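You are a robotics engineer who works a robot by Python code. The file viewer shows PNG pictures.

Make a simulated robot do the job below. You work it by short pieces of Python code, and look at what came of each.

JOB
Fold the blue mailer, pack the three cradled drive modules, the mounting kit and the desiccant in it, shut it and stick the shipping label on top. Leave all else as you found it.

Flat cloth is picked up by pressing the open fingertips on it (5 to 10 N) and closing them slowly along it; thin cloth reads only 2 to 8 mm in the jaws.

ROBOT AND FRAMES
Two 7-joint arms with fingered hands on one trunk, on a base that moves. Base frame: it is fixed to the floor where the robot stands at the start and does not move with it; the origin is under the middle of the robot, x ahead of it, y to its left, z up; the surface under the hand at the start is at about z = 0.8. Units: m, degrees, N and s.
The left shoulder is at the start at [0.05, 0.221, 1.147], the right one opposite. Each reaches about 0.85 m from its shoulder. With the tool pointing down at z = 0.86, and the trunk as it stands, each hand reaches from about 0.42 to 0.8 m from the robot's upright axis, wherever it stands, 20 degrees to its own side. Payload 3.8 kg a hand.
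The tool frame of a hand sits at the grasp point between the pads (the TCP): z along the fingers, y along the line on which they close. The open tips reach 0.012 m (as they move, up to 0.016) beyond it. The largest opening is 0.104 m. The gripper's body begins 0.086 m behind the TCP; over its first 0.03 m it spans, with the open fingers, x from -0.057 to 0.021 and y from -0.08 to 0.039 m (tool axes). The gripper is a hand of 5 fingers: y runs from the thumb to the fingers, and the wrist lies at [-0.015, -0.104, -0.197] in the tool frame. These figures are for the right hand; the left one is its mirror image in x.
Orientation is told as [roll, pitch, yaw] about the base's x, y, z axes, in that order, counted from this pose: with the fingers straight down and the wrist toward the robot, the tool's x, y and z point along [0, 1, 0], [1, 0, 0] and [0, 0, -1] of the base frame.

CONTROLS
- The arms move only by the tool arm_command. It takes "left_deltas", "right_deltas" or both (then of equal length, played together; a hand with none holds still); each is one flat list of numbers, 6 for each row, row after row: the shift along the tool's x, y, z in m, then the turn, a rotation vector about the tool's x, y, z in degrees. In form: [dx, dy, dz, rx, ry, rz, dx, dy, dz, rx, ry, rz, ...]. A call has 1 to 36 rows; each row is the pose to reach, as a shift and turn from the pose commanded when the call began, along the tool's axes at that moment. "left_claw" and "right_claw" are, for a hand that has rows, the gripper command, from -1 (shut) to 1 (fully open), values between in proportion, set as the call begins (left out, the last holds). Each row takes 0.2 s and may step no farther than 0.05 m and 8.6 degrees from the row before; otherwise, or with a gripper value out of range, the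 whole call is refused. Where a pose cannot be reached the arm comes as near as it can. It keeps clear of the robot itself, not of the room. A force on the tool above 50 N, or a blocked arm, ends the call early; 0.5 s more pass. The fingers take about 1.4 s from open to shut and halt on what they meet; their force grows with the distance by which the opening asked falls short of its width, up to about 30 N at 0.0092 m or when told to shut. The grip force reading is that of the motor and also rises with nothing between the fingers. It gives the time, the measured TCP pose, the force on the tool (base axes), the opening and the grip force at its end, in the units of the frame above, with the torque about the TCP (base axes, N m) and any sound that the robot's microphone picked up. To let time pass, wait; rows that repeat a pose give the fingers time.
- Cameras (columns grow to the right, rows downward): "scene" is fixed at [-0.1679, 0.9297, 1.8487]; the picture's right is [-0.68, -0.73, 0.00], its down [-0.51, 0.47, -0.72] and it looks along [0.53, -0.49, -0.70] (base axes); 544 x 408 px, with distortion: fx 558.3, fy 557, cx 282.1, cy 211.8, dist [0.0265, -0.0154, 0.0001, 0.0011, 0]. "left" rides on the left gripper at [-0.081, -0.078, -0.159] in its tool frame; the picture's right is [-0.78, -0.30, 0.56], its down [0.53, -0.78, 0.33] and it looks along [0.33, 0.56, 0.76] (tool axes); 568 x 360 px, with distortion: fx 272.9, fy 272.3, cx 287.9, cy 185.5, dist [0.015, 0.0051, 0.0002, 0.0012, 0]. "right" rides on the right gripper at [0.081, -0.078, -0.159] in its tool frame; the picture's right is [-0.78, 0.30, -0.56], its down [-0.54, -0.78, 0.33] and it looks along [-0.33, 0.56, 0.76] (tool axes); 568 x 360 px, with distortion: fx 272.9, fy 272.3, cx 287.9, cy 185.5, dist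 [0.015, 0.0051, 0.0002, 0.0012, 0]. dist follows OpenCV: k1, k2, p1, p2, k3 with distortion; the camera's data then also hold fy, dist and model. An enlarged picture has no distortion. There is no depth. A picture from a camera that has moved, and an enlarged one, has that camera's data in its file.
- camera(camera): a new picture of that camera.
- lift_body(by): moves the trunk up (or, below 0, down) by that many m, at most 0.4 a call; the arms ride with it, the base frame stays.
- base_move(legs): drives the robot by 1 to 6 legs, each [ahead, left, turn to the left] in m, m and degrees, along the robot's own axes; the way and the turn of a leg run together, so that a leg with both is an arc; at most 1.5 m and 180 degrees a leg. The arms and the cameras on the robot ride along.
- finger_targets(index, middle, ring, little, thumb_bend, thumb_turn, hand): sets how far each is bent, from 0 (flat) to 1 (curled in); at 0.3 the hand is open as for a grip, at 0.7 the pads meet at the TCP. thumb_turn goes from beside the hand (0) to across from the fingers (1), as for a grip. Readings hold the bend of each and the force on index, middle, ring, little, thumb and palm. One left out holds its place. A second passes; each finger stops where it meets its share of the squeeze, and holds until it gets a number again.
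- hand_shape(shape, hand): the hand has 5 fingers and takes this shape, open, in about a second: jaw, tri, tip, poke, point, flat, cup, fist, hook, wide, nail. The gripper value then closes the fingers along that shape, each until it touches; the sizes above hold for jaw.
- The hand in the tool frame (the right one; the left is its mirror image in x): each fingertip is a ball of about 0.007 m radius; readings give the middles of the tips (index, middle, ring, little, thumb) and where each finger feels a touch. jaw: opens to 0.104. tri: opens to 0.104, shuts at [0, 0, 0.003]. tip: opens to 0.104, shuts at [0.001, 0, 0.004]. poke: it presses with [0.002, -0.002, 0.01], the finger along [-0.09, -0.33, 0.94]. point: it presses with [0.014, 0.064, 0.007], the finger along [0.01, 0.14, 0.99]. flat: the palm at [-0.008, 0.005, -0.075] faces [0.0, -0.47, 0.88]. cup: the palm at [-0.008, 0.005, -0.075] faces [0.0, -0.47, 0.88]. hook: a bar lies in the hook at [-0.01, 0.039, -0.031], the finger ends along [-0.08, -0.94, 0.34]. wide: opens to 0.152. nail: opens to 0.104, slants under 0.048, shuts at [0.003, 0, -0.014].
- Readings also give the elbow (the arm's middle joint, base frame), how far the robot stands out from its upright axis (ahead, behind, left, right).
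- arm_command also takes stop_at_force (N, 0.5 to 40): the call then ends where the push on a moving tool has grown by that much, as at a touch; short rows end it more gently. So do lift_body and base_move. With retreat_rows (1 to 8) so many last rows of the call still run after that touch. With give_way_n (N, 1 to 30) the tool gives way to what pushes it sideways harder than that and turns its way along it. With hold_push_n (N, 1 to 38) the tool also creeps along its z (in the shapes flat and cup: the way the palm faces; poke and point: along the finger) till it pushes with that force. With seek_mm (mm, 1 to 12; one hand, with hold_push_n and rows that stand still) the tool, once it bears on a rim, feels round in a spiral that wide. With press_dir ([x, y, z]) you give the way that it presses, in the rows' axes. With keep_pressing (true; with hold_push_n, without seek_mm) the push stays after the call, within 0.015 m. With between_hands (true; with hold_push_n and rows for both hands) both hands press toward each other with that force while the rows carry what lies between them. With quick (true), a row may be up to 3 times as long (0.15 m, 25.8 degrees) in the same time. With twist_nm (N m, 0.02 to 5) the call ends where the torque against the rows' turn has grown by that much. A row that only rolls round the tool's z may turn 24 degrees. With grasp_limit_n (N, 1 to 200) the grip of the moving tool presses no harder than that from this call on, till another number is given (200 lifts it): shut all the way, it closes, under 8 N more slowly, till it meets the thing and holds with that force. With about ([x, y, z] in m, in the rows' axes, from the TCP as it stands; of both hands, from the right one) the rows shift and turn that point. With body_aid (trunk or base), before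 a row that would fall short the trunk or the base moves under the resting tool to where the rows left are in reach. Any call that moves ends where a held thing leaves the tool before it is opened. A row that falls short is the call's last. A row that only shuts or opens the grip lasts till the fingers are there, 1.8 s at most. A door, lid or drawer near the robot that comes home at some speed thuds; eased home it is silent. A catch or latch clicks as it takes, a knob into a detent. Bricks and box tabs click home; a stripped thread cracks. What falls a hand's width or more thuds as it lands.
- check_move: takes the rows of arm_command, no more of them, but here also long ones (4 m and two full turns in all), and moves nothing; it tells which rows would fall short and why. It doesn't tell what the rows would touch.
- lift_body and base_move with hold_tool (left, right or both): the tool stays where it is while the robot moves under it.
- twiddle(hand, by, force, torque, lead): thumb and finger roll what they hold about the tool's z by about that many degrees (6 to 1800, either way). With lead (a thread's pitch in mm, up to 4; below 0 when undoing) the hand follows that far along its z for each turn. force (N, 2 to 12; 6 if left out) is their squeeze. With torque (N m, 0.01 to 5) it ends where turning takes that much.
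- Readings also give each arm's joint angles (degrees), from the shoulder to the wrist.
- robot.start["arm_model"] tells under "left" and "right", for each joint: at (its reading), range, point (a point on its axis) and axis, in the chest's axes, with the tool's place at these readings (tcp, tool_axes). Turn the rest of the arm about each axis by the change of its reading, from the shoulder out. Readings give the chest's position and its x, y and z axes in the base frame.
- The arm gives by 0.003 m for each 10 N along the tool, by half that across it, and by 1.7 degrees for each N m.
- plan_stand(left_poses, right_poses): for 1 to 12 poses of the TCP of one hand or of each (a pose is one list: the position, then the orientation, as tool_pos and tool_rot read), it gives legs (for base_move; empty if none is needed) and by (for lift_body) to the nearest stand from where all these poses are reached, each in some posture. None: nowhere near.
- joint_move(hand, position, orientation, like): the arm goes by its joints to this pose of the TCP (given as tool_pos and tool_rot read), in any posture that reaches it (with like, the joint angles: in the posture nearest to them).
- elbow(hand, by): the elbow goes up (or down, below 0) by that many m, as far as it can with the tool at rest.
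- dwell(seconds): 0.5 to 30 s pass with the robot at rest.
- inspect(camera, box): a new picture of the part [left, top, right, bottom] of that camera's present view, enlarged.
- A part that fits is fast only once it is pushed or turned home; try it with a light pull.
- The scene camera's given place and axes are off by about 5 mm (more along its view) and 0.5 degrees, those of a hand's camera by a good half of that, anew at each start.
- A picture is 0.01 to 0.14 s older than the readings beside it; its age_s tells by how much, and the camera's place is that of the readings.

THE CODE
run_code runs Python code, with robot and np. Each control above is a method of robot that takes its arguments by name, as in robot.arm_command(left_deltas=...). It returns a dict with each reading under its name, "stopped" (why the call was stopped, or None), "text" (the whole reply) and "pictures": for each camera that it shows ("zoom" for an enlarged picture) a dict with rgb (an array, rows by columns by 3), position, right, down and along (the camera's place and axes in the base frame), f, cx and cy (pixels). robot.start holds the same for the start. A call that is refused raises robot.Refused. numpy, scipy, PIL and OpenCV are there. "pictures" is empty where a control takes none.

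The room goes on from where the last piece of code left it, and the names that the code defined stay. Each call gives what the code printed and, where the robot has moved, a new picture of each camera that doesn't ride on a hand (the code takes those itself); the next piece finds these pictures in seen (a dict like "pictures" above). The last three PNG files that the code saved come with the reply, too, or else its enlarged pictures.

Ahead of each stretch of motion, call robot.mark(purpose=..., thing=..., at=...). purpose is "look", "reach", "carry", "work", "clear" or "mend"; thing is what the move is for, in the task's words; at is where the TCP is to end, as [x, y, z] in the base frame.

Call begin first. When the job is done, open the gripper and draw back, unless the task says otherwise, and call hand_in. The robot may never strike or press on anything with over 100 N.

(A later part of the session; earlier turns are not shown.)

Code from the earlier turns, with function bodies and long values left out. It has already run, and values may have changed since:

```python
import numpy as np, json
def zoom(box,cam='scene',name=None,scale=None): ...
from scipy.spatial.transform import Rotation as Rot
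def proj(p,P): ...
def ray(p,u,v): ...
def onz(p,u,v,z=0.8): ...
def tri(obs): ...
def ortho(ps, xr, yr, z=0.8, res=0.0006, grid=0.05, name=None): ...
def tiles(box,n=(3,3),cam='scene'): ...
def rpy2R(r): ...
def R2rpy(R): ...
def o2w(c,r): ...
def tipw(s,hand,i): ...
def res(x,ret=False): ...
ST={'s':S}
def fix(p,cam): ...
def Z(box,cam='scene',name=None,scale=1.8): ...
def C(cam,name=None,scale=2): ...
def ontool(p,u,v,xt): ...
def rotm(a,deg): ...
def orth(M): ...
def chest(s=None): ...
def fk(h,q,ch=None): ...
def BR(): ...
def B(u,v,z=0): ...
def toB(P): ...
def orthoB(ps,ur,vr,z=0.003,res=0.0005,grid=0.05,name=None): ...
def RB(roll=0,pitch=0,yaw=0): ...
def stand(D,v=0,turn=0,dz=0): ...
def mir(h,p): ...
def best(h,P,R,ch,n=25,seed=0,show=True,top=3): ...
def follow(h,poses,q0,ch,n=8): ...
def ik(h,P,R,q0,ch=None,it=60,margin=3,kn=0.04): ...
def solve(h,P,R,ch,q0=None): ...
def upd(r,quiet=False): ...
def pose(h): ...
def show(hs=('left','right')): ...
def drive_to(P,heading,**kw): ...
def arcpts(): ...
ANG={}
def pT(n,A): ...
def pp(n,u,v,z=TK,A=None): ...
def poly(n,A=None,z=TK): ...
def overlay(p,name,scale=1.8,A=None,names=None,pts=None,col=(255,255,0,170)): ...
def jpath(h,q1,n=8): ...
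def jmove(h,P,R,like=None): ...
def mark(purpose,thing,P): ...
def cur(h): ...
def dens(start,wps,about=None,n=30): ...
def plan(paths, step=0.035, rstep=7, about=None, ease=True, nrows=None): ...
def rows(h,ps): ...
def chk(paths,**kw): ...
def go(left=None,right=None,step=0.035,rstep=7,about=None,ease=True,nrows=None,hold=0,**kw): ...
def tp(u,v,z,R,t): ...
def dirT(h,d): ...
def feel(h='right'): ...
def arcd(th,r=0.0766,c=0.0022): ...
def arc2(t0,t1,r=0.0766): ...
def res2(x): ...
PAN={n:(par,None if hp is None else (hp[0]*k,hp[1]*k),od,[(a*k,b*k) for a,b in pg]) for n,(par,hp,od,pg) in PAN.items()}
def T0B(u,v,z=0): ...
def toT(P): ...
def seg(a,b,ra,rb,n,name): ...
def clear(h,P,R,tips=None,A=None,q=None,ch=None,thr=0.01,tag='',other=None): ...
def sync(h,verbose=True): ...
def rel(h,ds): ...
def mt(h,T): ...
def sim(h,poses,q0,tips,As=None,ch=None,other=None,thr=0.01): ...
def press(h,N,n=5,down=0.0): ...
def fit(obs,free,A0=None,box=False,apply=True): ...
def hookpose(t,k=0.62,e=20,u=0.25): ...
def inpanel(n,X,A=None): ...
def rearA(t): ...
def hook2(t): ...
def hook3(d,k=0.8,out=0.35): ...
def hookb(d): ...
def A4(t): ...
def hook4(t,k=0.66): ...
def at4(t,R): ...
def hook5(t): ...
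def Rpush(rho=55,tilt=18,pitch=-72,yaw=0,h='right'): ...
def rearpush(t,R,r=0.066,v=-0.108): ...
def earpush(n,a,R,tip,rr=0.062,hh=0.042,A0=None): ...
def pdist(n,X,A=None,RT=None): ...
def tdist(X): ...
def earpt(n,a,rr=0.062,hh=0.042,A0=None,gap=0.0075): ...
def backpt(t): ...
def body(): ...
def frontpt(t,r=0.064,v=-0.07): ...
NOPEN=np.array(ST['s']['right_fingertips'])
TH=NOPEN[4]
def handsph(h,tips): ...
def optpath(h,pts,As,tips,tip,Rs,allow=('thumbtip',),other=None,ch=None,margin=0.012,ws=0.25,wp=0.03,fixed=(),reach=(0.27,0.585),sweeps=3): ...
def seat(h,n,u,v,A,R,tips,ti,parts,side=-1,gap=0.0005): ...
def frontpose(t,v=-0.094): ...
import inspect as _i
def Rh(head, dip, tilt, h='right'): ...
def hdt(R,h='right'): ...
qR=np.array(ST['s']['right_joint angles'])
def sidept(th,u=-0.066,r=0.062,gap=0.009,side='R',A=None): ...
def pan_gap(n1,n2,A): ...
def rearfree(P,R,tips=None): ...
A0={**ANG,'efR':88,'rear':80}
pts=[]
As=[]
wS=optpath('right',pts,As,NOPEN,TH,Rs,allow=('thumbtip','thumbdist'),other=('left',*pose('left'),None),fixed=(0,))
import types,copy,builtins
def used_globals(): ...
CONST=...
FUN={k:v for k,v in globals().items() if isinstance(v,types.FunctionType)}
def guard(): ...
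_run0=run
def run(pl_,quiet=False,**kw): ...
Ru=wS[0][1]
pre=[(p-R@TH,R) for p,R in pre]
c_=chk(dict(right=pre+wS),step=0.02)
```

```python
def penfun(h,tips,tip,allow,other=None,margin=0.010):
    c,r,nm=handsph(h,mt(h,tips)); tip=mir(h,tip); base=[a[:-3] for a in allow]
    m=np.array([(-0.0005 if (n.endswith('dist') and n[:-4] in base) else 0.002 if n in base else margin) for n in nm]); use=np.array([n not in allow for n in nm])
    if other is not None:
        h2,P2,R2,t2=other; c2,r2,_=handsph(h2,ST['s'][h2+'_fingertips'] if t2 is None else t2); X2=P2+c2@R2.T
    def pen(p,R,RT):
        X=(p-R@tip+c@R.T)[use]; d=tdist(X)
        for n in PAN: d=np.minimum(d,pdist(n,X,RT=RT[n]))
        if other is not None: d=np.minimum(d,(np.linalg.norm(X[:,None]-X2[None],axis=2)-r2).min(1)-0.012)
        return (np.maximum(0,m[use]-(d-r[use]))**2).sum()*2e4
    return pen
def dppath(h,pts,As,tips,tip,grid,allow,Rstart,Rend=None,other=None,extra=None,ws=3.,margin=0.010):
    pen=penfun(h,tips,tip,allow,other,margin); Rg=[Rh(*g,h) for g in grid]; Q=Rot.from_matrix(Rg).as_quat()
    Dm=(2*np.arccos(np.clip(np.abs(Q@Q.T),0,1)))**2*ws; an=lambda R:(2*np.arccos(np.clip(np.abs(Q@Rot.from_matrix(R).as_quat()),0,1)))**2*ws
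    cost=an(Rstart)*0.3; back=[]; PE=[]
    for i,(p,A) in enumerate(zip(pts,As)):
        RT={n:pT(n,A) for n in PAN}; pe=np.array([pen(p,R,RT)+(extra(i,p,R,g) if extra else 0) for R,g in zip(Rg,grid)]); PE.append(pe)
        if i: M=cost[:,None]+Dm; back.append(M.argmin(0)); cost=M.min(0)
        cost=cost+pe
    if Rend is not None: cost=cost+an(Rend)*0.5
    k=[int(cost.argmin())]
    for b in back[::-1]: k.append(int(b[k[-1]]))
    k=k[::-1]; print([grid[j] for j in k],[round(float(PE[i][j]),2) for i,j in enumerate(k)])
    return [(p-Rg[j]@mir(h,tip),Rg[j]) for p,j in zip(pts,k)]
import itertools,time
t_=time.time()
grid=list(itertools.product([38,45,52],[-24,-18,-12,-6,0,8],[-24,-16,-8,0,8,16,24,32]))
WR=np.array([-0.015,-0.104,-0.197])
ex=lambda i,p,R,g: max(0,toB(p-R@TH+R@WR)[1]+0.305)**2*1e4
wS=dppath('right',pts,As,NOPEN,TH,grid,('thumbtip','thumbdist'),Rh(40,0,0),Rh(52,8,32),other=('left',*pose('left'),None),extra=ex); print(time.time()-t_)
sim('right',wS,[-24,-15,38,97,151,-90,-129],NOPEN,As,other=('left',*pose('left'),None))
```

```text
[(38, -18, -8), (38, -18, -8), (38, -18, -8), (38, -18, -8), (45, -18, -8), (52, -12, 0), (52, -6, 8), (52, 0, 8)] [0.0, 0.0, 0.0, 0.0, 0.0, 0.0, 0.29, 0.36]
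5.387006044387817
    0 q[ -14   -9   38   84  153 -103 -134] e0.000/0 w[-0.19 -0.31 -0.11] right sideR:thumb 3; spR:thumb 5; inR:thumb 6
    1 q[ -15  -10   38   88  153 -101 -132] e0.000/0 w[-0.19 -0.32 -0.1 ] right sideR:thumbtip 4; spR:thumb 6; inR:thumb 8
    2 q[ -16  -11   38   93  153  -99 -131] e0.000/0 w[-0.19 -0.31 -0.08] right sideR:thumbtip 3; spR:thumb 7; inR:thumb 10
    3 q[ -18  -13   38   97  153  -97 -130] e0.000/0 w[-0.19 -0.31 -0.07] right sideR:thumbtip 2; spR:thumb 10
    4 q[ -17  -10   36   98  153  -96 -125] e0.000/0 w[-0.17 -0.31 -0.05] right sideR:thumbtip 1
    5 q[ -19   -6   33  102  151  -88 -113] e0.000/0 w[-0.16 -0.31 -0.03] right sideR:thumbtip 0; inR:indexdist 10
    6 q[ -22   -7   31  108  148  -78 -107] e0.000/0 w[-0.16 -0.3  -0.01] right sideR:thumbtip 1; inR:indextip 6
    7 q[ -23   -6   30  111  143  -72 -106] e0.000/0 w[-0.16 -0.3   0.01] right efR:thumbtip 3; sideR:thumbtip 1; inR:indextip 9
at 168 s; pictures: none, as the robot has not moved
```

```python
ths=[0,12,25,40,55,68,78,85,89,89]
us=[-0.064,-0.064,-0.064,-0.064,-0.065,-0.066,-0.066,-0.066,-0.060,-0.052]
rs=[0.062,0.062,0.062,0.062,0.063,0.064,0.064,0.062,0.056,0.045]
gs=[0.011,0.009,0.008,0.0075,0.0075,0.0075,0.0075,0.0075,0.0075,0.0075]
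pts=[];As=[]
for t,u,rr,g in zip(ths,us,rs,gs):
    p_,A_=sidept(t,u,rr,g,A=A0); pts.append(p_); As.append(A_)
grid=list(itertools.product([38,44,50,56],[-24,-18,-12,-6,0],[-16,-8,0,8,16,24]))
wS=dppath('right',pts,As,NOPEN,TH,grid,('thumbtip','thumbdist'),Rh(40,-10,0),Rh(52,0,16),other=('left',*pose('left'),None),extra=ex,margin=0.014)
Ru=wS[0][1]
pre=[(earpt('efR',100,0.058,0.048)[0],pose('right')[1]),(earpt('efR',72,0.058,0.048)[0],Rh(64,15,14)),(B(-0.07,-0.18,0.04),Rh(55,5,7)),(B(-0.103,-0.193,0.018),Rh(45,-8,0)),(B(-0.106,-0.200,-0.012),Ru),(B(-0.086,-0.195,-0.014),Ru)]
pre=[(p-R@TH,R) for p,R in pre]
sim('right',pre+wS,qR,NOPEN,[{**A0,'efR':100,'rear':91},{**A0,'efR':80,'rear':91}]+[{**A0,'efR':80}]*4+As,other=('left',*pose('left'),None),thr=0.014)
c_=chk(dict(right=pre+wS),step=0.02)
```

```text
[(38, -18, -8), (38, -18, -8), (38, -18, -8), (38, -18, -8), (44, -18, -8), (50, -12, -8), (50, -6, 0), (56, -6, 0), (56, -6, 0), (56, -6, 8)] [0.0, 0.0, 0.0, 0.0, 0.0, 0.0, 0.0, 0.0, 0.02, 0.1]
    0 q[-21  20  22 113 136 -56 -81] e0.000/0 w[-0.09 -0.32  0.07] right efR:thumbtip 0
    1 q[-23  12  29 113 138 -62 -89] e0.000/0 w[-0.12 -0.34  0.06] right efR:thumbtip 8
    2 q[ -27   -1   35  110  145  -76 -102] e0.000/0 w[-0.18 -0.35  0.01] right 
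    3 q[ -26  -11   38  101  152  -93 -118] e0.000/0 w[-0.23 -0.34 -0.05] right 
    4 q[ -19  -12   40   87  154 -107 -132] e0.000/0 w[-0.23 -0.32 -0.11] right 
    5 q[ -16  -11   39   86  153 -106 -133] e0.000/0 w[-0.21 -0.32 -0.12] right sideR:thumbtip 7; spR:thumbtip 11
    6 q[ -14  -10   39   85  152 -103 -133] e0.000/0 w[-0.19 -0.31 -0.11] right sideR:thumb 2; spR:thumb 3; inR:thumb 5; TABLE:thumb 14
    7 q[ -15  -11   39   89  153 -101 -131] e0.000/0 w[-0.19 -0.31 -0.1 ] right sideR:thumbtip 2; spR:thumb 4; inR:thumb 6; TABLE:thumb 13
    8 q[ -16  -12   39   93  153  -99 -130] e0.000/0 w[-0.19 -0.31 -0.08] right sideR:thumbtip 1; spR:thumb 6; inR:thumb 8
    9 q[ -18  -13   38   97  152  -97 -130] e0.000/0 w[-0.19 -0.31 -0.07] right sideR:thumbtip 0; spR:thumb 8; inR:thumb 12
    10 q[ -18  -11   36   99  153  -96 -126] e0.000/0 w[-0.18 -0.31 -0.05] right sideR:thumbtip 1; spR:thumbdist 10
    11 q[ -21   -8   34  105  150  -91 -120] e0.000/0 w[-0.17 -0.32 -0.03] right sideR:thumbtip 1; spR:thumbtip 9
    12 q[ -24   -8   32  111  148  -81 -113] e0.000/0 w[-0.18 -0.31 -0.  ] right sideR:thumbtip 1; spR:thumbtip 9
    13 q[ -23   -5   31  109  148  -83 -110] e0.000/0 w[-0.16 -0.31 -0.  ] right efR:thumbtip 8; sideR:thumbtip 1; spR:thumbtip 11
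    14 q[ -21   -5   30  108  147  -83 -111] e0.000/0 w[-0.16 -0.31 -0.01] right efR:thumbtip 4; sideR:thumbtip 1; inR:indextip 13
    15 q[ -20   -5   30  105  148  -80 -106] e0.000/0 w[-0.15 -0.3  -0.02] right efR:thumbtip 3; sideR:thumbtip 1
CHECK 23 every row is in reach
right fingertips at the last pose, as now bent (base frame): [[0.375, -0.304, 0.962], [0.357, -0.342, 0.896], [0.368, -0.355, 0.889], [0.375, -0.366, 0.885], [0.367, -0.286, 0.848]]
at 168 s; pictures: scene
```

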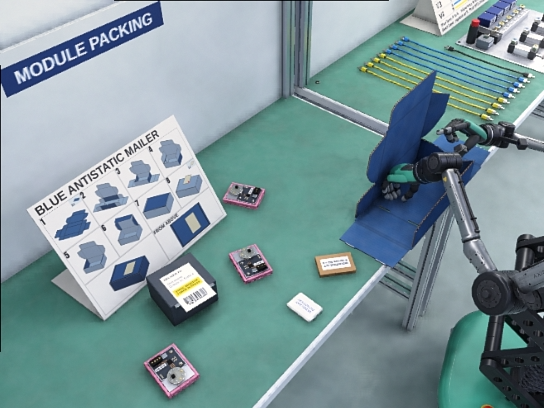

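```python
sync('right',False)
mark('reach','right side flap of the mailer',pre[4][0])
r=go(right=pre[:5],step=0.024,quiet=True); print(r['stopped']); feel('right'); feel('left')
ps=Z([400,130,530,250],name='a.png',scale=2)
overlay(ps,'a.png',2,{**ANG,'efR':88},names=['front','efL','efR','inR','sideL'])
pr=C('right','b.png'); overlay(pr,'b.png',2,{**ANG,'efR':88},names=['front','efR','erR','sideR','inR'],pts=[wS[0][0]+wS[0][1]@TH])
```

```text
None
right tcpB [-0.1266 -0.2041  0.0424] rpyB [-156.8  -70.  -166.2] F [-0.2 -0.6 -1.5] open 0.1037 ff [0.0, 0.0, 0.1, 0.0, 0.0, 0.0] q [ -25.   -2.   28.   86.  163. -104. -142.]
    idx [-0.144  -0.208   0.0981] mid [-0.1563 -0.2382  0.0262] thumb [-0.1053 -0.1985 -0.0129]
    touch None tips [-0.0006, 0.0584, 0.0023] [-0.0003, -0.0595, 0.0018] T [-0.01  0.    0.03]
left tcpB [0.0306 0.0625 0.0141] rpyB [-0.3 -1.6 -9.9] F [ 3.9 -1.3 20. ] open 0.0125 ff [0.0, 0.0, 0.1, 0.0, 20.7, 0.0] q [ 35.   6. -48. 102.   8. -80.  26.]
    idx [0.0425 0.0545 0.0109] mid [0.0444 0.0711 0.0103] thumb [0.0176 0.0645 0.011 ]
    touch [None, None, None, None, [-0.0042, -0.0164, 0.0114]] tips [-0.0058, 0.0131, 0.0036] [-0.0003, -0.0132, 0.0027] T [-0.05  0.27  0.03]
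at 171 s; pictures: scene, a.png, b.png
```

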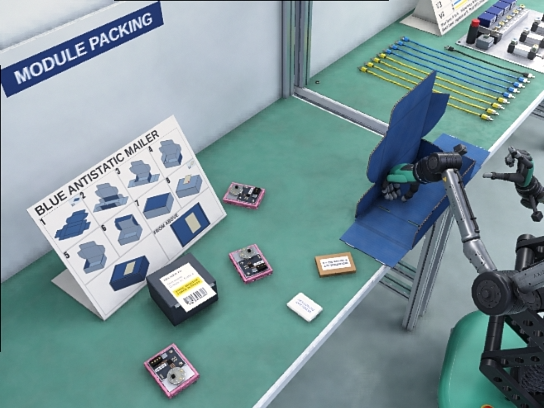

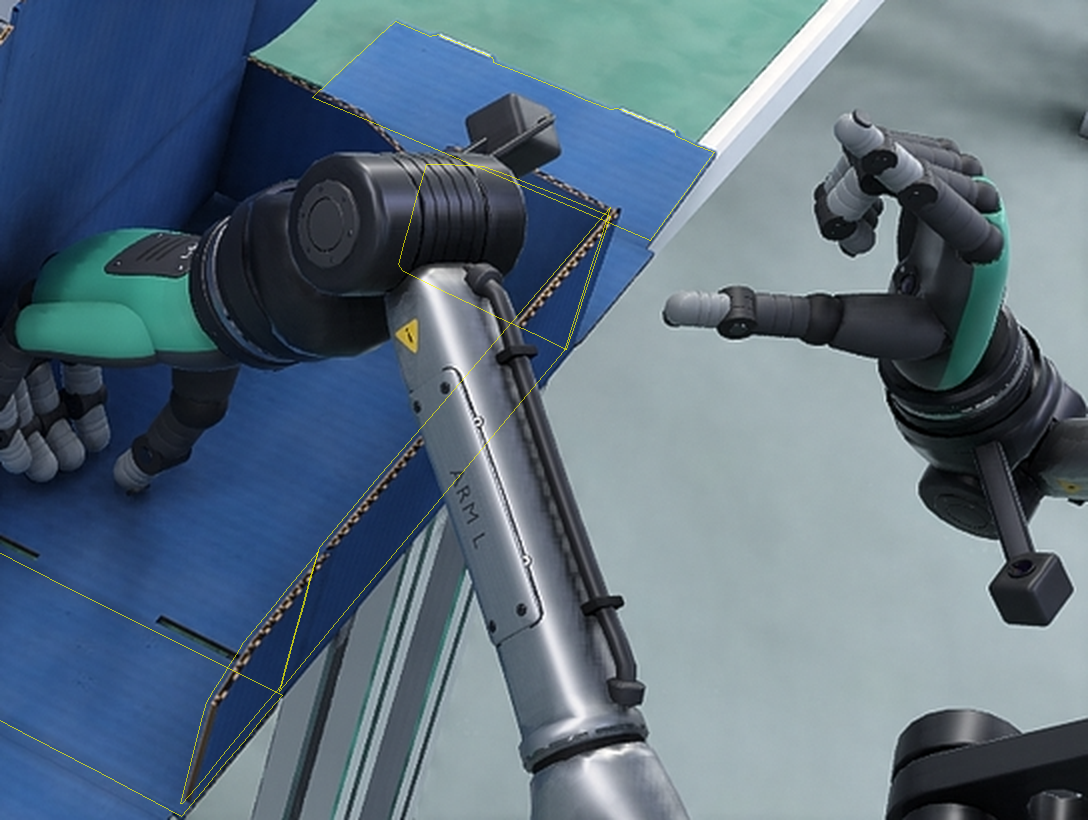

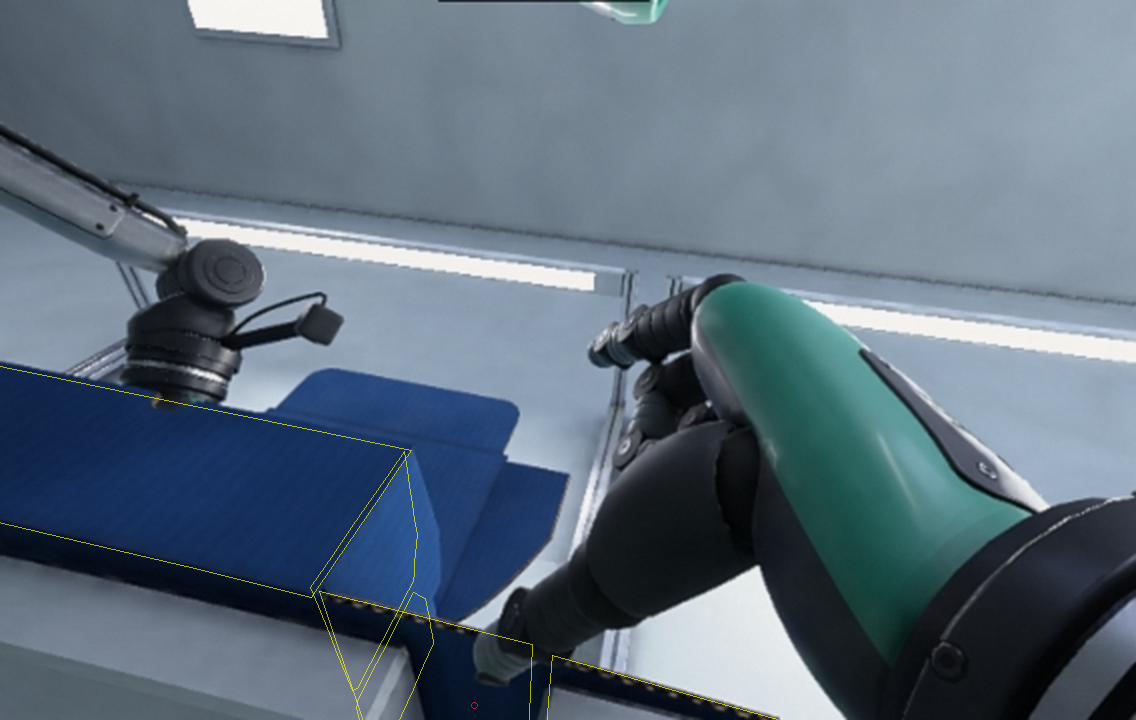

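```python
ANG.update(efR=82,front=87.5)
print(ST['s']['left_bend'])
mark('work','rear wall of the mailer (lean the lid back)',pose('left')[0])
r=upd(robot.finger_targets(little=0.50,hand='left'),True); feel('left'); print(r['left_bend'],r['left_fingertips'], r.get('left_still pressing with'))
pa=Z([330,60,490,220],name='a.png',scale=1.8)
overlay(pa,'a.png',1.8,{**ANG,'rear':80},names=['rear','lid','tuck','dustR','dustL','erR','erL'])
```

```text
[0.66, 0.66, 0.66, 0.66, 0.65, 1.0]
left tcpB [0.0305 0.0624 0.0146] rpyB [-0.4 -1.5 -9.9] F [ 4.2 -1.3 21.4] open 0.0109 ff [0.0, 0.0, 0.0, 0.0, 21.2, 0.1] q [ 35.   6. -48. 102.   8. -80.  26.]
    idx [0.0425 0.0544 0.0114] mid [0.0443 0.071  0.0107] thumb [0.0187 0.0646 0.0113]
    touch [None, None, None, None, [-0.004, -0.0149, 0.0119]] tips [-0.0058, 0.0131, 0.0036] [0.0002, -0.0121, 0.003] T [-0.05  0.31 -0.02]
[0.66, 0.66, 0.66, 0.5, 0.67, 1.0] [[-0.0058, 0.0131, 0.0036], [0.0109, 0.012, 0.0041], [0.0268, 0.0133, 0.0], [0.0413, 0.0354, -0.0118], [0.0002, -0.0121, 0.003]] None
at 172 s; pictures: scene, a.png
```

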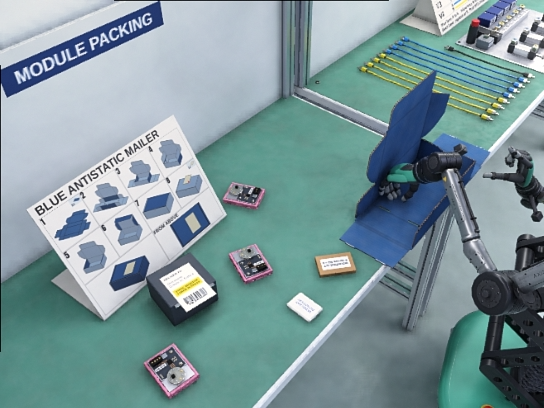

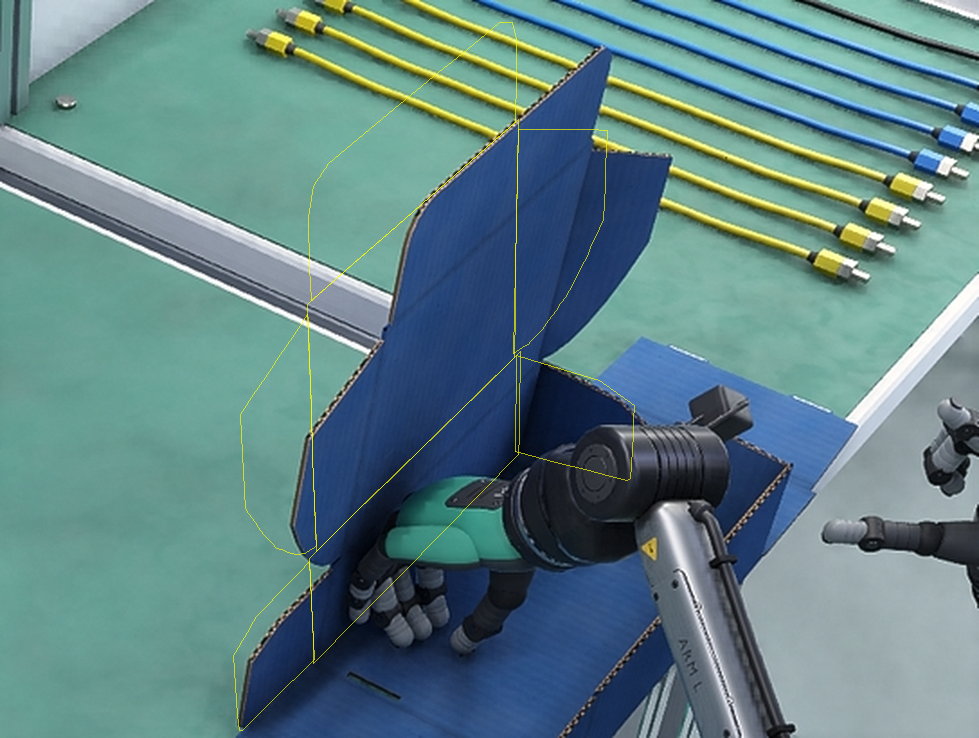

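```python
r=upd(robot.finger_targets(little=0.40,hand='left'),True); feel('left'); print(r['left_bend'],r['left_fingertips'])
pa=Z([330,60,490,220],name='a.png',scale=1.8)
overlay(pa,'a.png',1.8,{**ANG,'rear':80},names=['rear','lid','tuck','dustR','dustL','erR','erL'])
```

```text
left tcpB [0.0294 0.0611 0.0151] rpyB [-0.4 -1.4 -9.9] F [ 0.8 -0.9 21.4] open 0.0094 ff [0.0, 0.1, 0.0, 4.0, 21.8, 0.0] q [ 35.   6. -48. 102.   8. -80.  26.]
    idx [0.0414 0.0531 0.0119] mid [0.0432 0.0698 0.0112] thumb [0.0187 0.0631 0.0121]
    touch [None, None, None, [0.0463, 0.0508, -0.0097], [-0.003, -0.0143, 0.0119]] tips [-0.0058, 0.0131, 0.0036] [0.0001, -0.011, 0.0027] T [-0.09  0.24  0.16]
[0.66, 0.66, 0.66, 0.42, 0.67, 1.0] [[-0.0058, 0.0131, 0.0036], [0.0109, 0.012, 0.0041], [0.0268, 0.0133, 0.0], [0.0415, 0.0462, -0.0142], [0.0001, -0.011, 0.0027]]
at 173 s; pictures: scene, a.png
```

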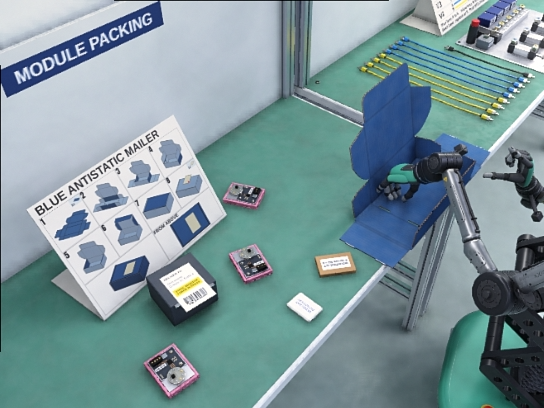

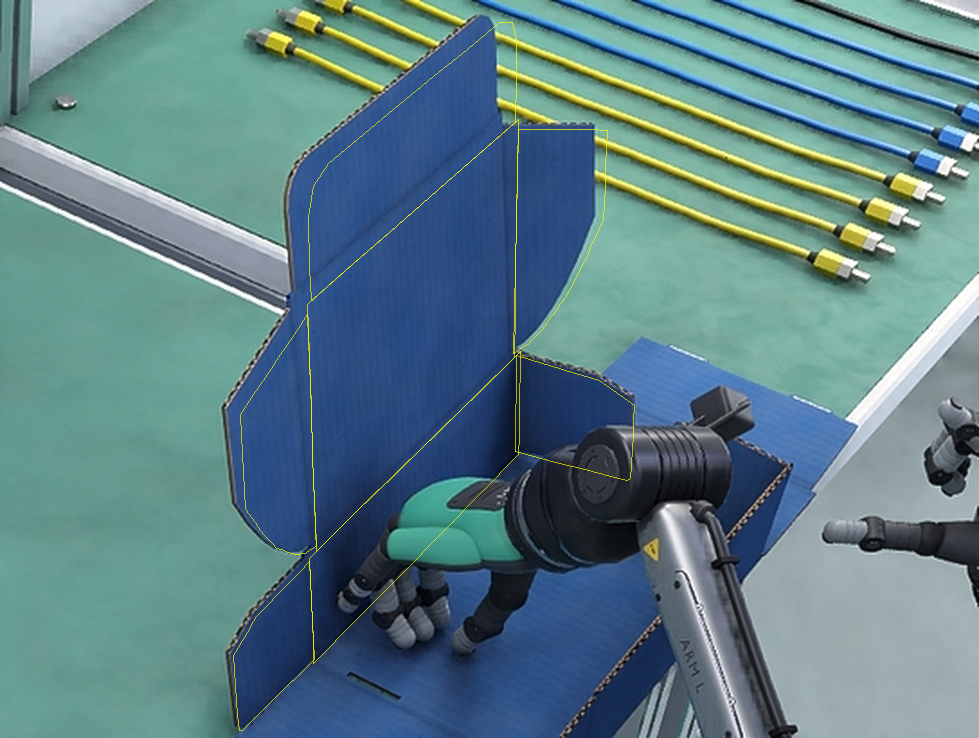

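```python
ANG['rear']=78.3
sync('right',False)
mark('work','right side wall of the mailer',wS[4][0])
r=go(right=pre[5:]+wS[:5],step=0.014,quiet=True); print(r['stopped']); feel('right'); feel('left')
pa=Z([370,90,530,250],name='a.png',scale=1.8)
overlay(pa,'a.png',1.8,{**ANG,'sideR':53},names=['front','efR','erR','sideR','inR','dustR','efL','sideL'])
pr=C('right','b.png'); overlay(pr,'b.png',2,{**ANG,'sideR':53},names=['front','efR','sideR','inR'])
```

```text
None
right tcpB [-0.0864 -0.1778  0.1035] rpyB [-156.1  -70.6 -161.2] F [ 0.2 -1.6 -2.6] open 0.1018 ff [0.0, 0.1, 0.0, 0.0, 2.4, 0.0] q [ -25.    1.   25.   99.  164.  -92. -137.]
    idx [-0.1028 -0.183   0.1594] mid [-0.1128 -0.2148  0.0878] thumb [-0.066  -0.1716  0.048 ]
    touch [None, None, None, None, [0.0029, -0.0557, 0.006]] tips [-0.0006, 0.0584, 0.0023] [-0.0013, -0.0594, 0.0013] T [-0.09  0.07 -0.05]
left tcpB [0.0305 0.063  0.0157] rpyB [-0.4 -1.5 -9.8] F [ 1.  -1.4 20.4] open 0.0101 ff [0.1, 0.0, 0.0, 2.4, 21.4, 0.0] q [ 35.   6. -48. 102.   8. -80.  26.]
    idx [0.0425 0.055  0.0125] mid [0.0443 0.0716 0.0118] thumb [0.0187 0.0651 0.0125]
    touch [None, None, None, [0.0473, 0.0566, -0.0124], [-0.0018, -0.015, 0.0123]] tips [-0.0058, 0.0131, 0.0036] [0.0001, -0.0121, 0.0029] T [-0.06  0.24  0.15]
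at 176 s; pictures: scene, a.png, b.png
```

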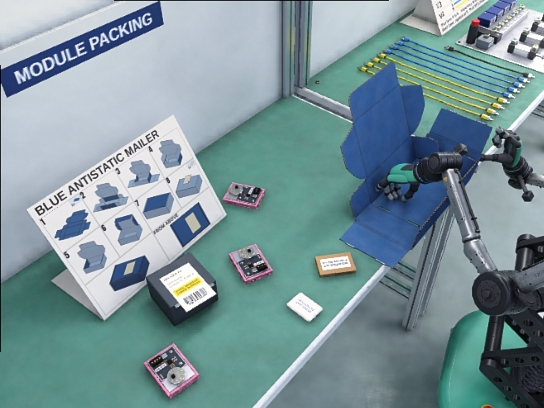

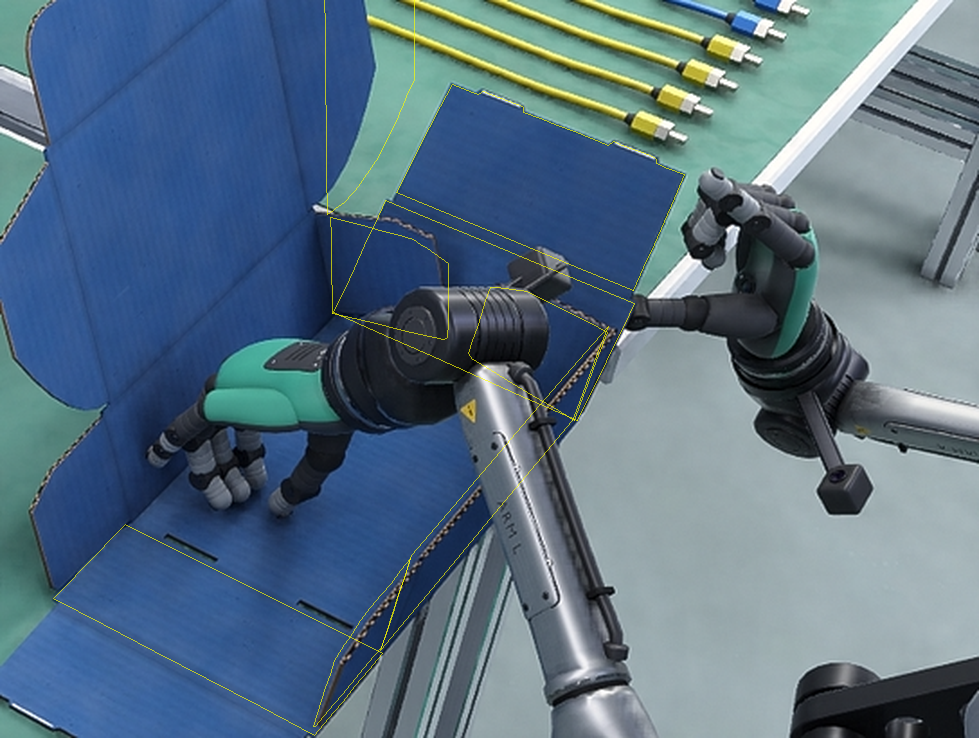

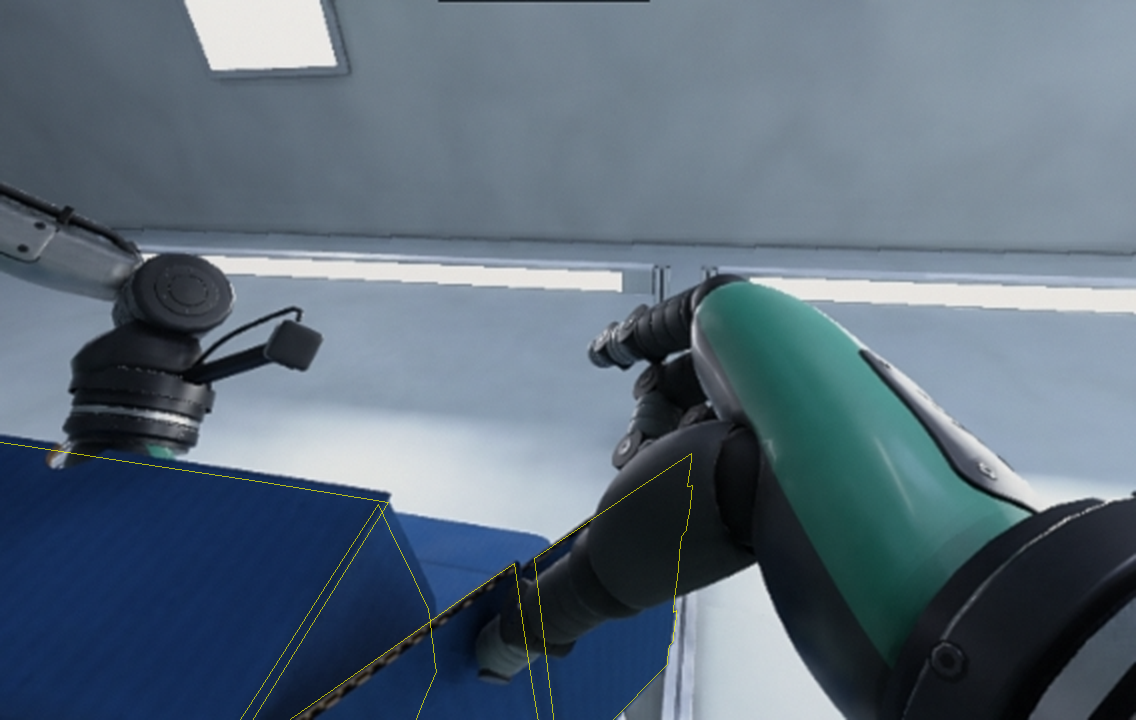

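```python
sync('right',False)
mark('work','right side wall of the mailer',wS[-1][0])
r=go(right=wS[5:],step=0.012,quiet=True); print(r['stopped']); feel('right'); feel('left'); print(r['left_bend'],r['left_fingertips'][3])
pa=Z([370,90,530,250],name='a.png',scale=1.8)
overlay(pa,'a.png',1.8,{**ANG,'sideR':87,'rear':70,'efR':90},names=['front','efR','erR','sideR','inR','dustR','efL','sideL','rear'])
pr=C('right','b.png'); overlay(pr,'b.png',2,{**ANG,'sideR':87},names=['front','sideR','inR'])
pl_c=C('left','c.png'); overlay(pl_c,'c.png',2,{**ANG,'sideR':87,'rear':70,'efR':90},names=['front','efR','erR','sideR','inR'])
```

```text
None
right tcpB [-0.052  -0.1489  0.1053] rpyB [128.2 -79.7 -71.7] F [-1.5 -2.3  0.7] open 0.1014 ff [0.0, 0.0, 0.1, 0.0, 2.1, 0.1] q [ -27.    9.   20.  104.  163.  -75. -119.]
    idx [-0.047  -0.1573  0.1629] mid [-0.0717 -0.1919  0.0964] thumb [-0.0564 -0.1395  0.0445]
    touch [None, None, None, None, [0.0042, -0.0639, 0.0054]] tips [-0.0006, 0.0584, 0.0023] [0.0002, -0.0617, -0.0014] T [-0.11  0.07  0.  ]
left tcpB [0.0305 0.063  0.0158] rpyB [-0.3 -1.6 -9.8] F [ 1.1 -2.3 21.6] open 0.0102 ff [0.0, 0.1, 0.1, 2.0, 21.3, 0.0] q [ 35.   6. -48. 102.   8. -80.  26.]
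    idx [0.0425 0.055  0.0126] mid [0.0443 0.0716 0.012 ] thumb [0.0187 0.0651 0.0126]
    touch [None, None, None, [0.0472, 0.0581, -0.0129], [-0.0025, -0.0152, 0.0123]] tips [-0.0058, 0.0131, 0.0036] [0.0001, -0.0121, 0.0029] T [-0.04  0.23  0.08]
[0.66, 0.66, 0.66, 0.36, 0.67, 1.0] [0.0426, 0.0523, -0.0157]
at 178 s; pictures: scene, a.png, b.png, c.png
```

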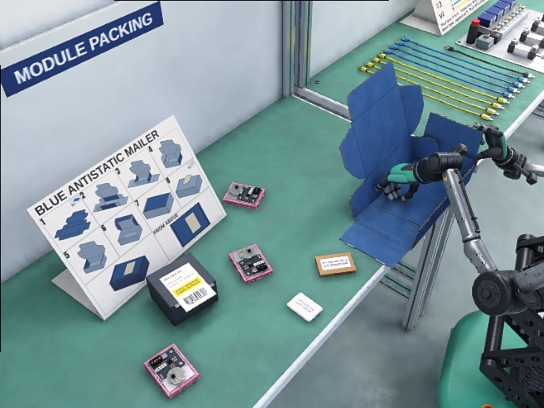

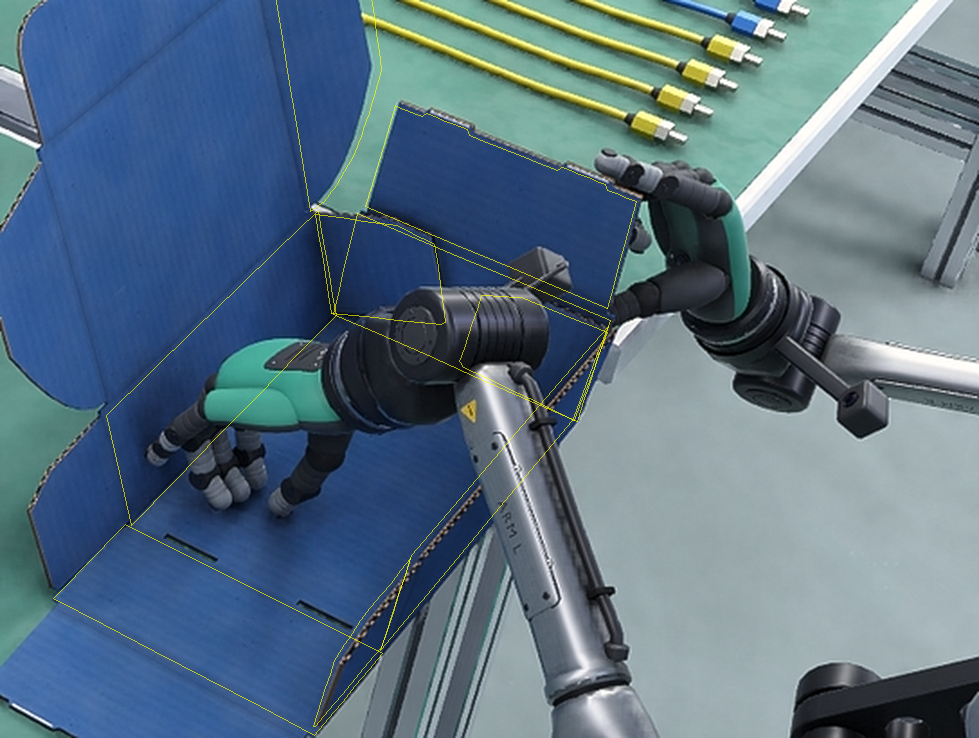

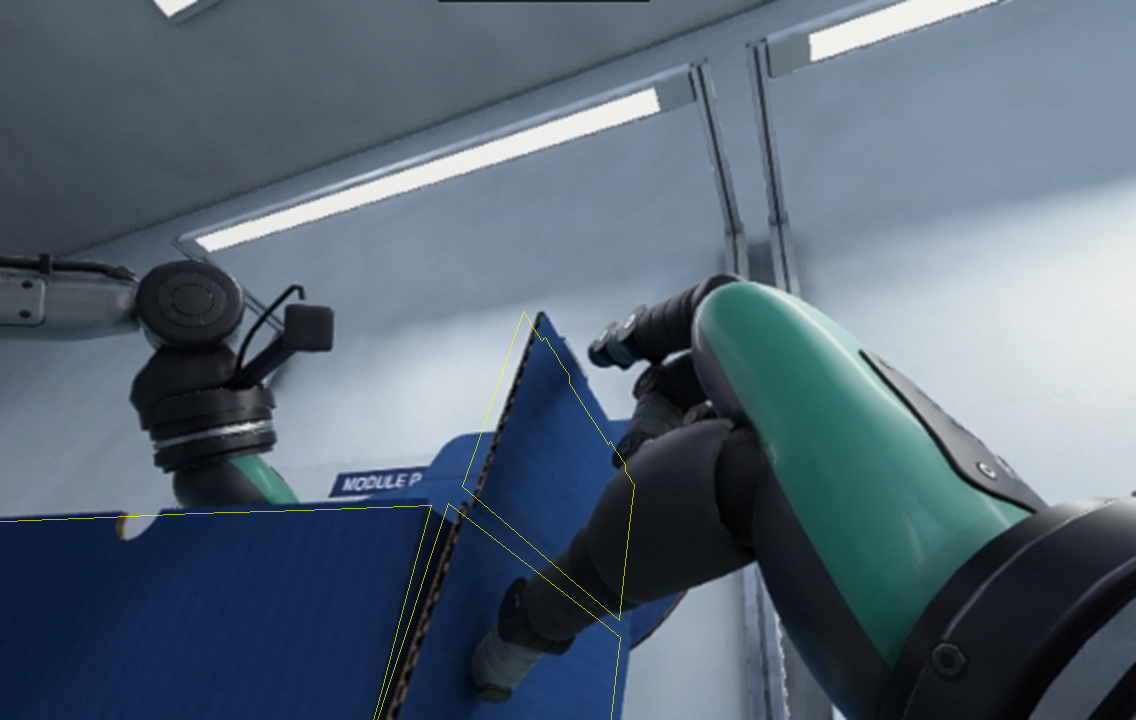

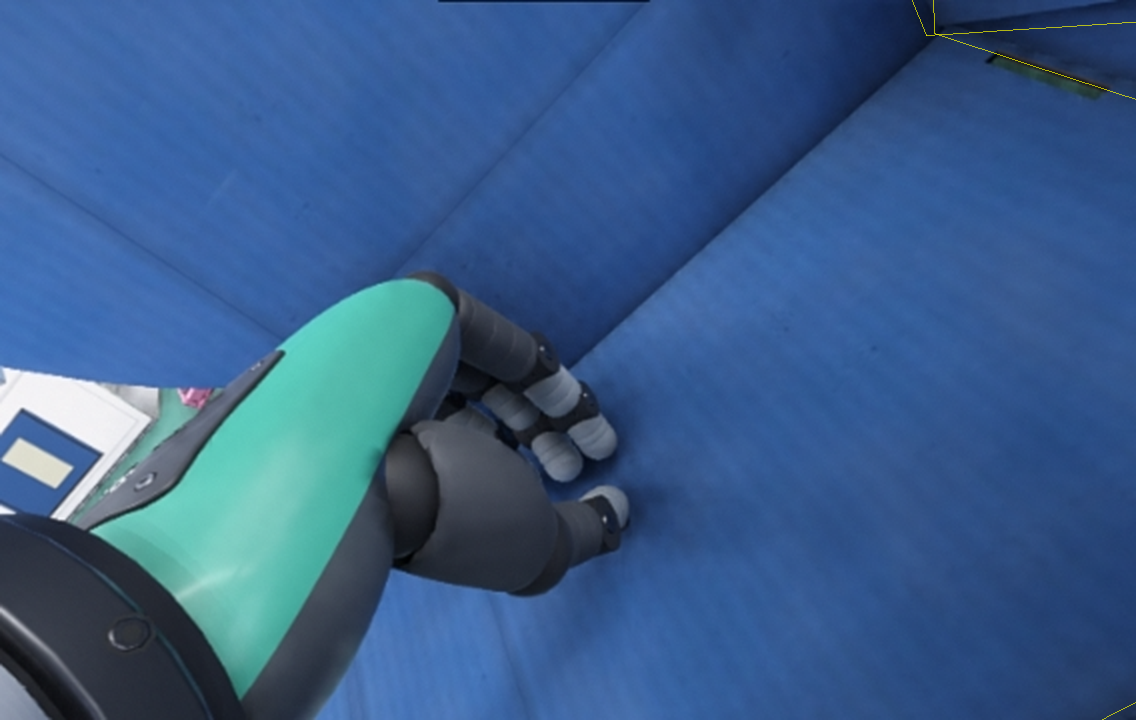

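```python
mark('work','rear wall of the mailer (let it upright again)',pose('left')[0])
r=upd(robot.finger_targets(little=0.64,hand='left'),True); feel('left'); print(r['left_bend'])
mark('work','right inner wall of the mailer',pose('right')[0])
r=upd(robot.hand_shape(shape='jaw',hand='right'),True); feel('right'); print(r['right_fingertips'])
pa=Z([370,90,530,250],name='a.png',scale=1.8)
overlay(pa,'a.png',1.8,{**ANG,'sideR':85,'rear':88,'efR':90,'front':85},names=['front','efR','erR','sideR','inR','dustR','efL','sideL','rear'])
pr=C('right','b.png'); overlay(pr,'b.png',2,{**ANG,'sideR':85,'front':85},names=['front','sideR','inR'])
```

```text
left tcpB [0.031  0.0629 0.0159] rpyB [-0.4 -1.5 -9.9] F [ 3.7 -0.8 21.5] open 0.0107 ff [0.1, 0.0, 0.1, 0.0, 21.1, 0.0] q [ 35.   6. -48. 102.   8. -80.  26.]
    idx [0.043  0.0549 0.0127] mid [0.0448 0.0715 0.012 ] thumb [0.0192 0.0651 0.0127]
    touch [None, None, None, None, [-0.0028, -0.0141, 0.0122]] tips [-0.0058, 0.0131, 0.0036] [0.0001, -0.0121, 0.0029] T [-0.02  0.28  0.03]
[0.66, 0.66, 0.66, 0.46, 0.67, 1.0]
right tcpB [-0.0526 -0.1496  0.1052] rpyB [127.7 -80.  -71.1] F [-1.6 -2.4 -1.4] open 0.1009 ff [0.0, 0.0, 0.1, 0.0, 2.5, 0.0] q [ -27.    9.   20.  104.  163.  -75. -119.]
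    idx [-0.052  -0.1537  0.163 ] mid [-0.0385 -0.1608  0.1569] thumb [-0.0546 -0.139   0.0443]
    touch [None, None, None, None, [0.0017, -0.0656, 0.0059]] tips [0.0052, 0.0576, 0.0031] [-0.001, -0.0618, 0.0012] T [-0.19  0.07  0.01]
[[0.0052, 0.0576, 0.0031], [-0.0107, 0.0535, 0.0041], [-0.028, 0.0545, 0.0006], [-0.0427, 0.0464, -0.0136], [-0.001, -0.0618, 0.0012]]
at 180 s; pictures: scene, a.png, b.png
```

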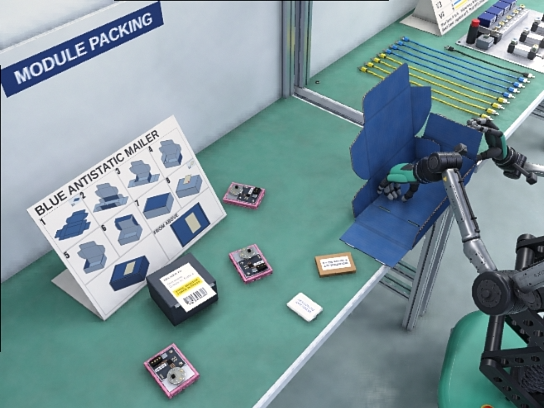

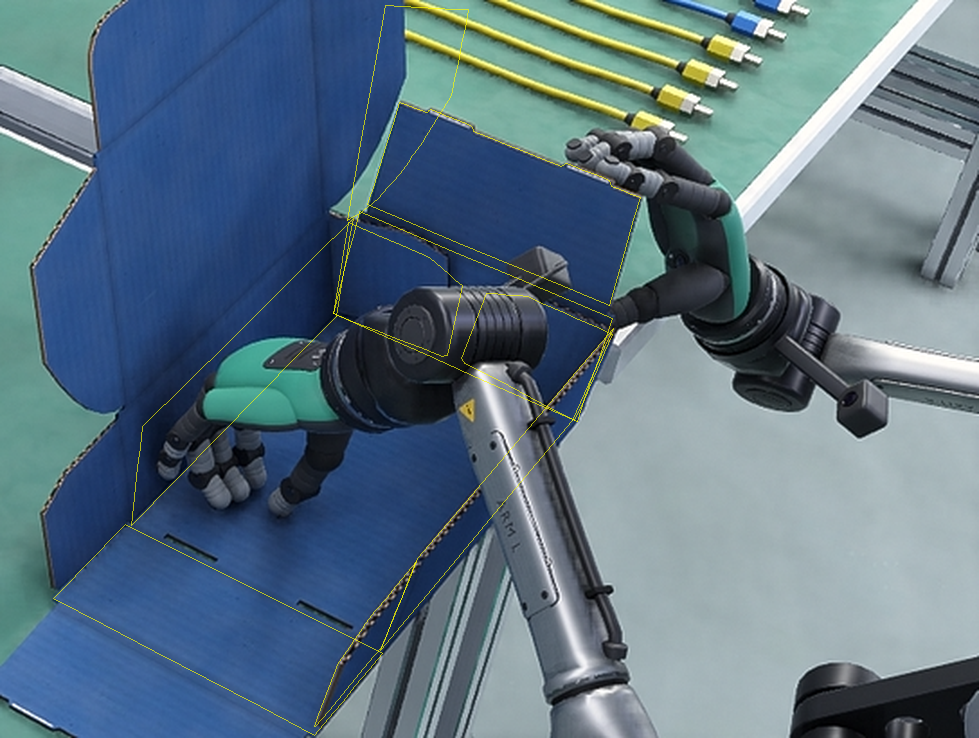

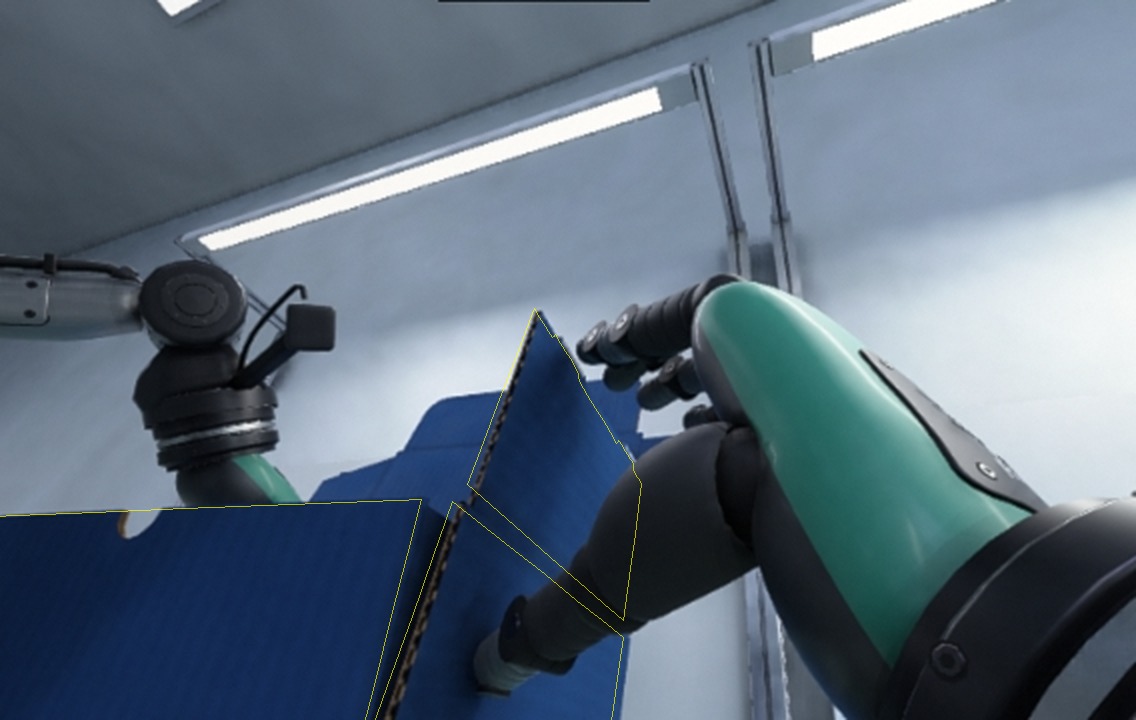

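```python
print(ST['s']['left_bend'],ST['s']['left_fingertips'][3])
pa=Z([330,50,500,250],name='a.png',scale=1.8)
overlay(pa,'b.png',1.8,{**ANG,'sideR':85,'rear':78,'efR':90,'front':85},names=['front','efR','erR','sideR','inR','dustR','efL','sideL','rear','lid','tuck','erL','dustL'])
pz=Z([415,125,485,175],name='c.png',scale=1.8)
```

```text
[0.66, 0.66, 0.66, 0.46, 0.67, 1.0] [0.0432, 0.041, -0.0126]
at 180 s; pictures: a.png, b.png, c.png
```

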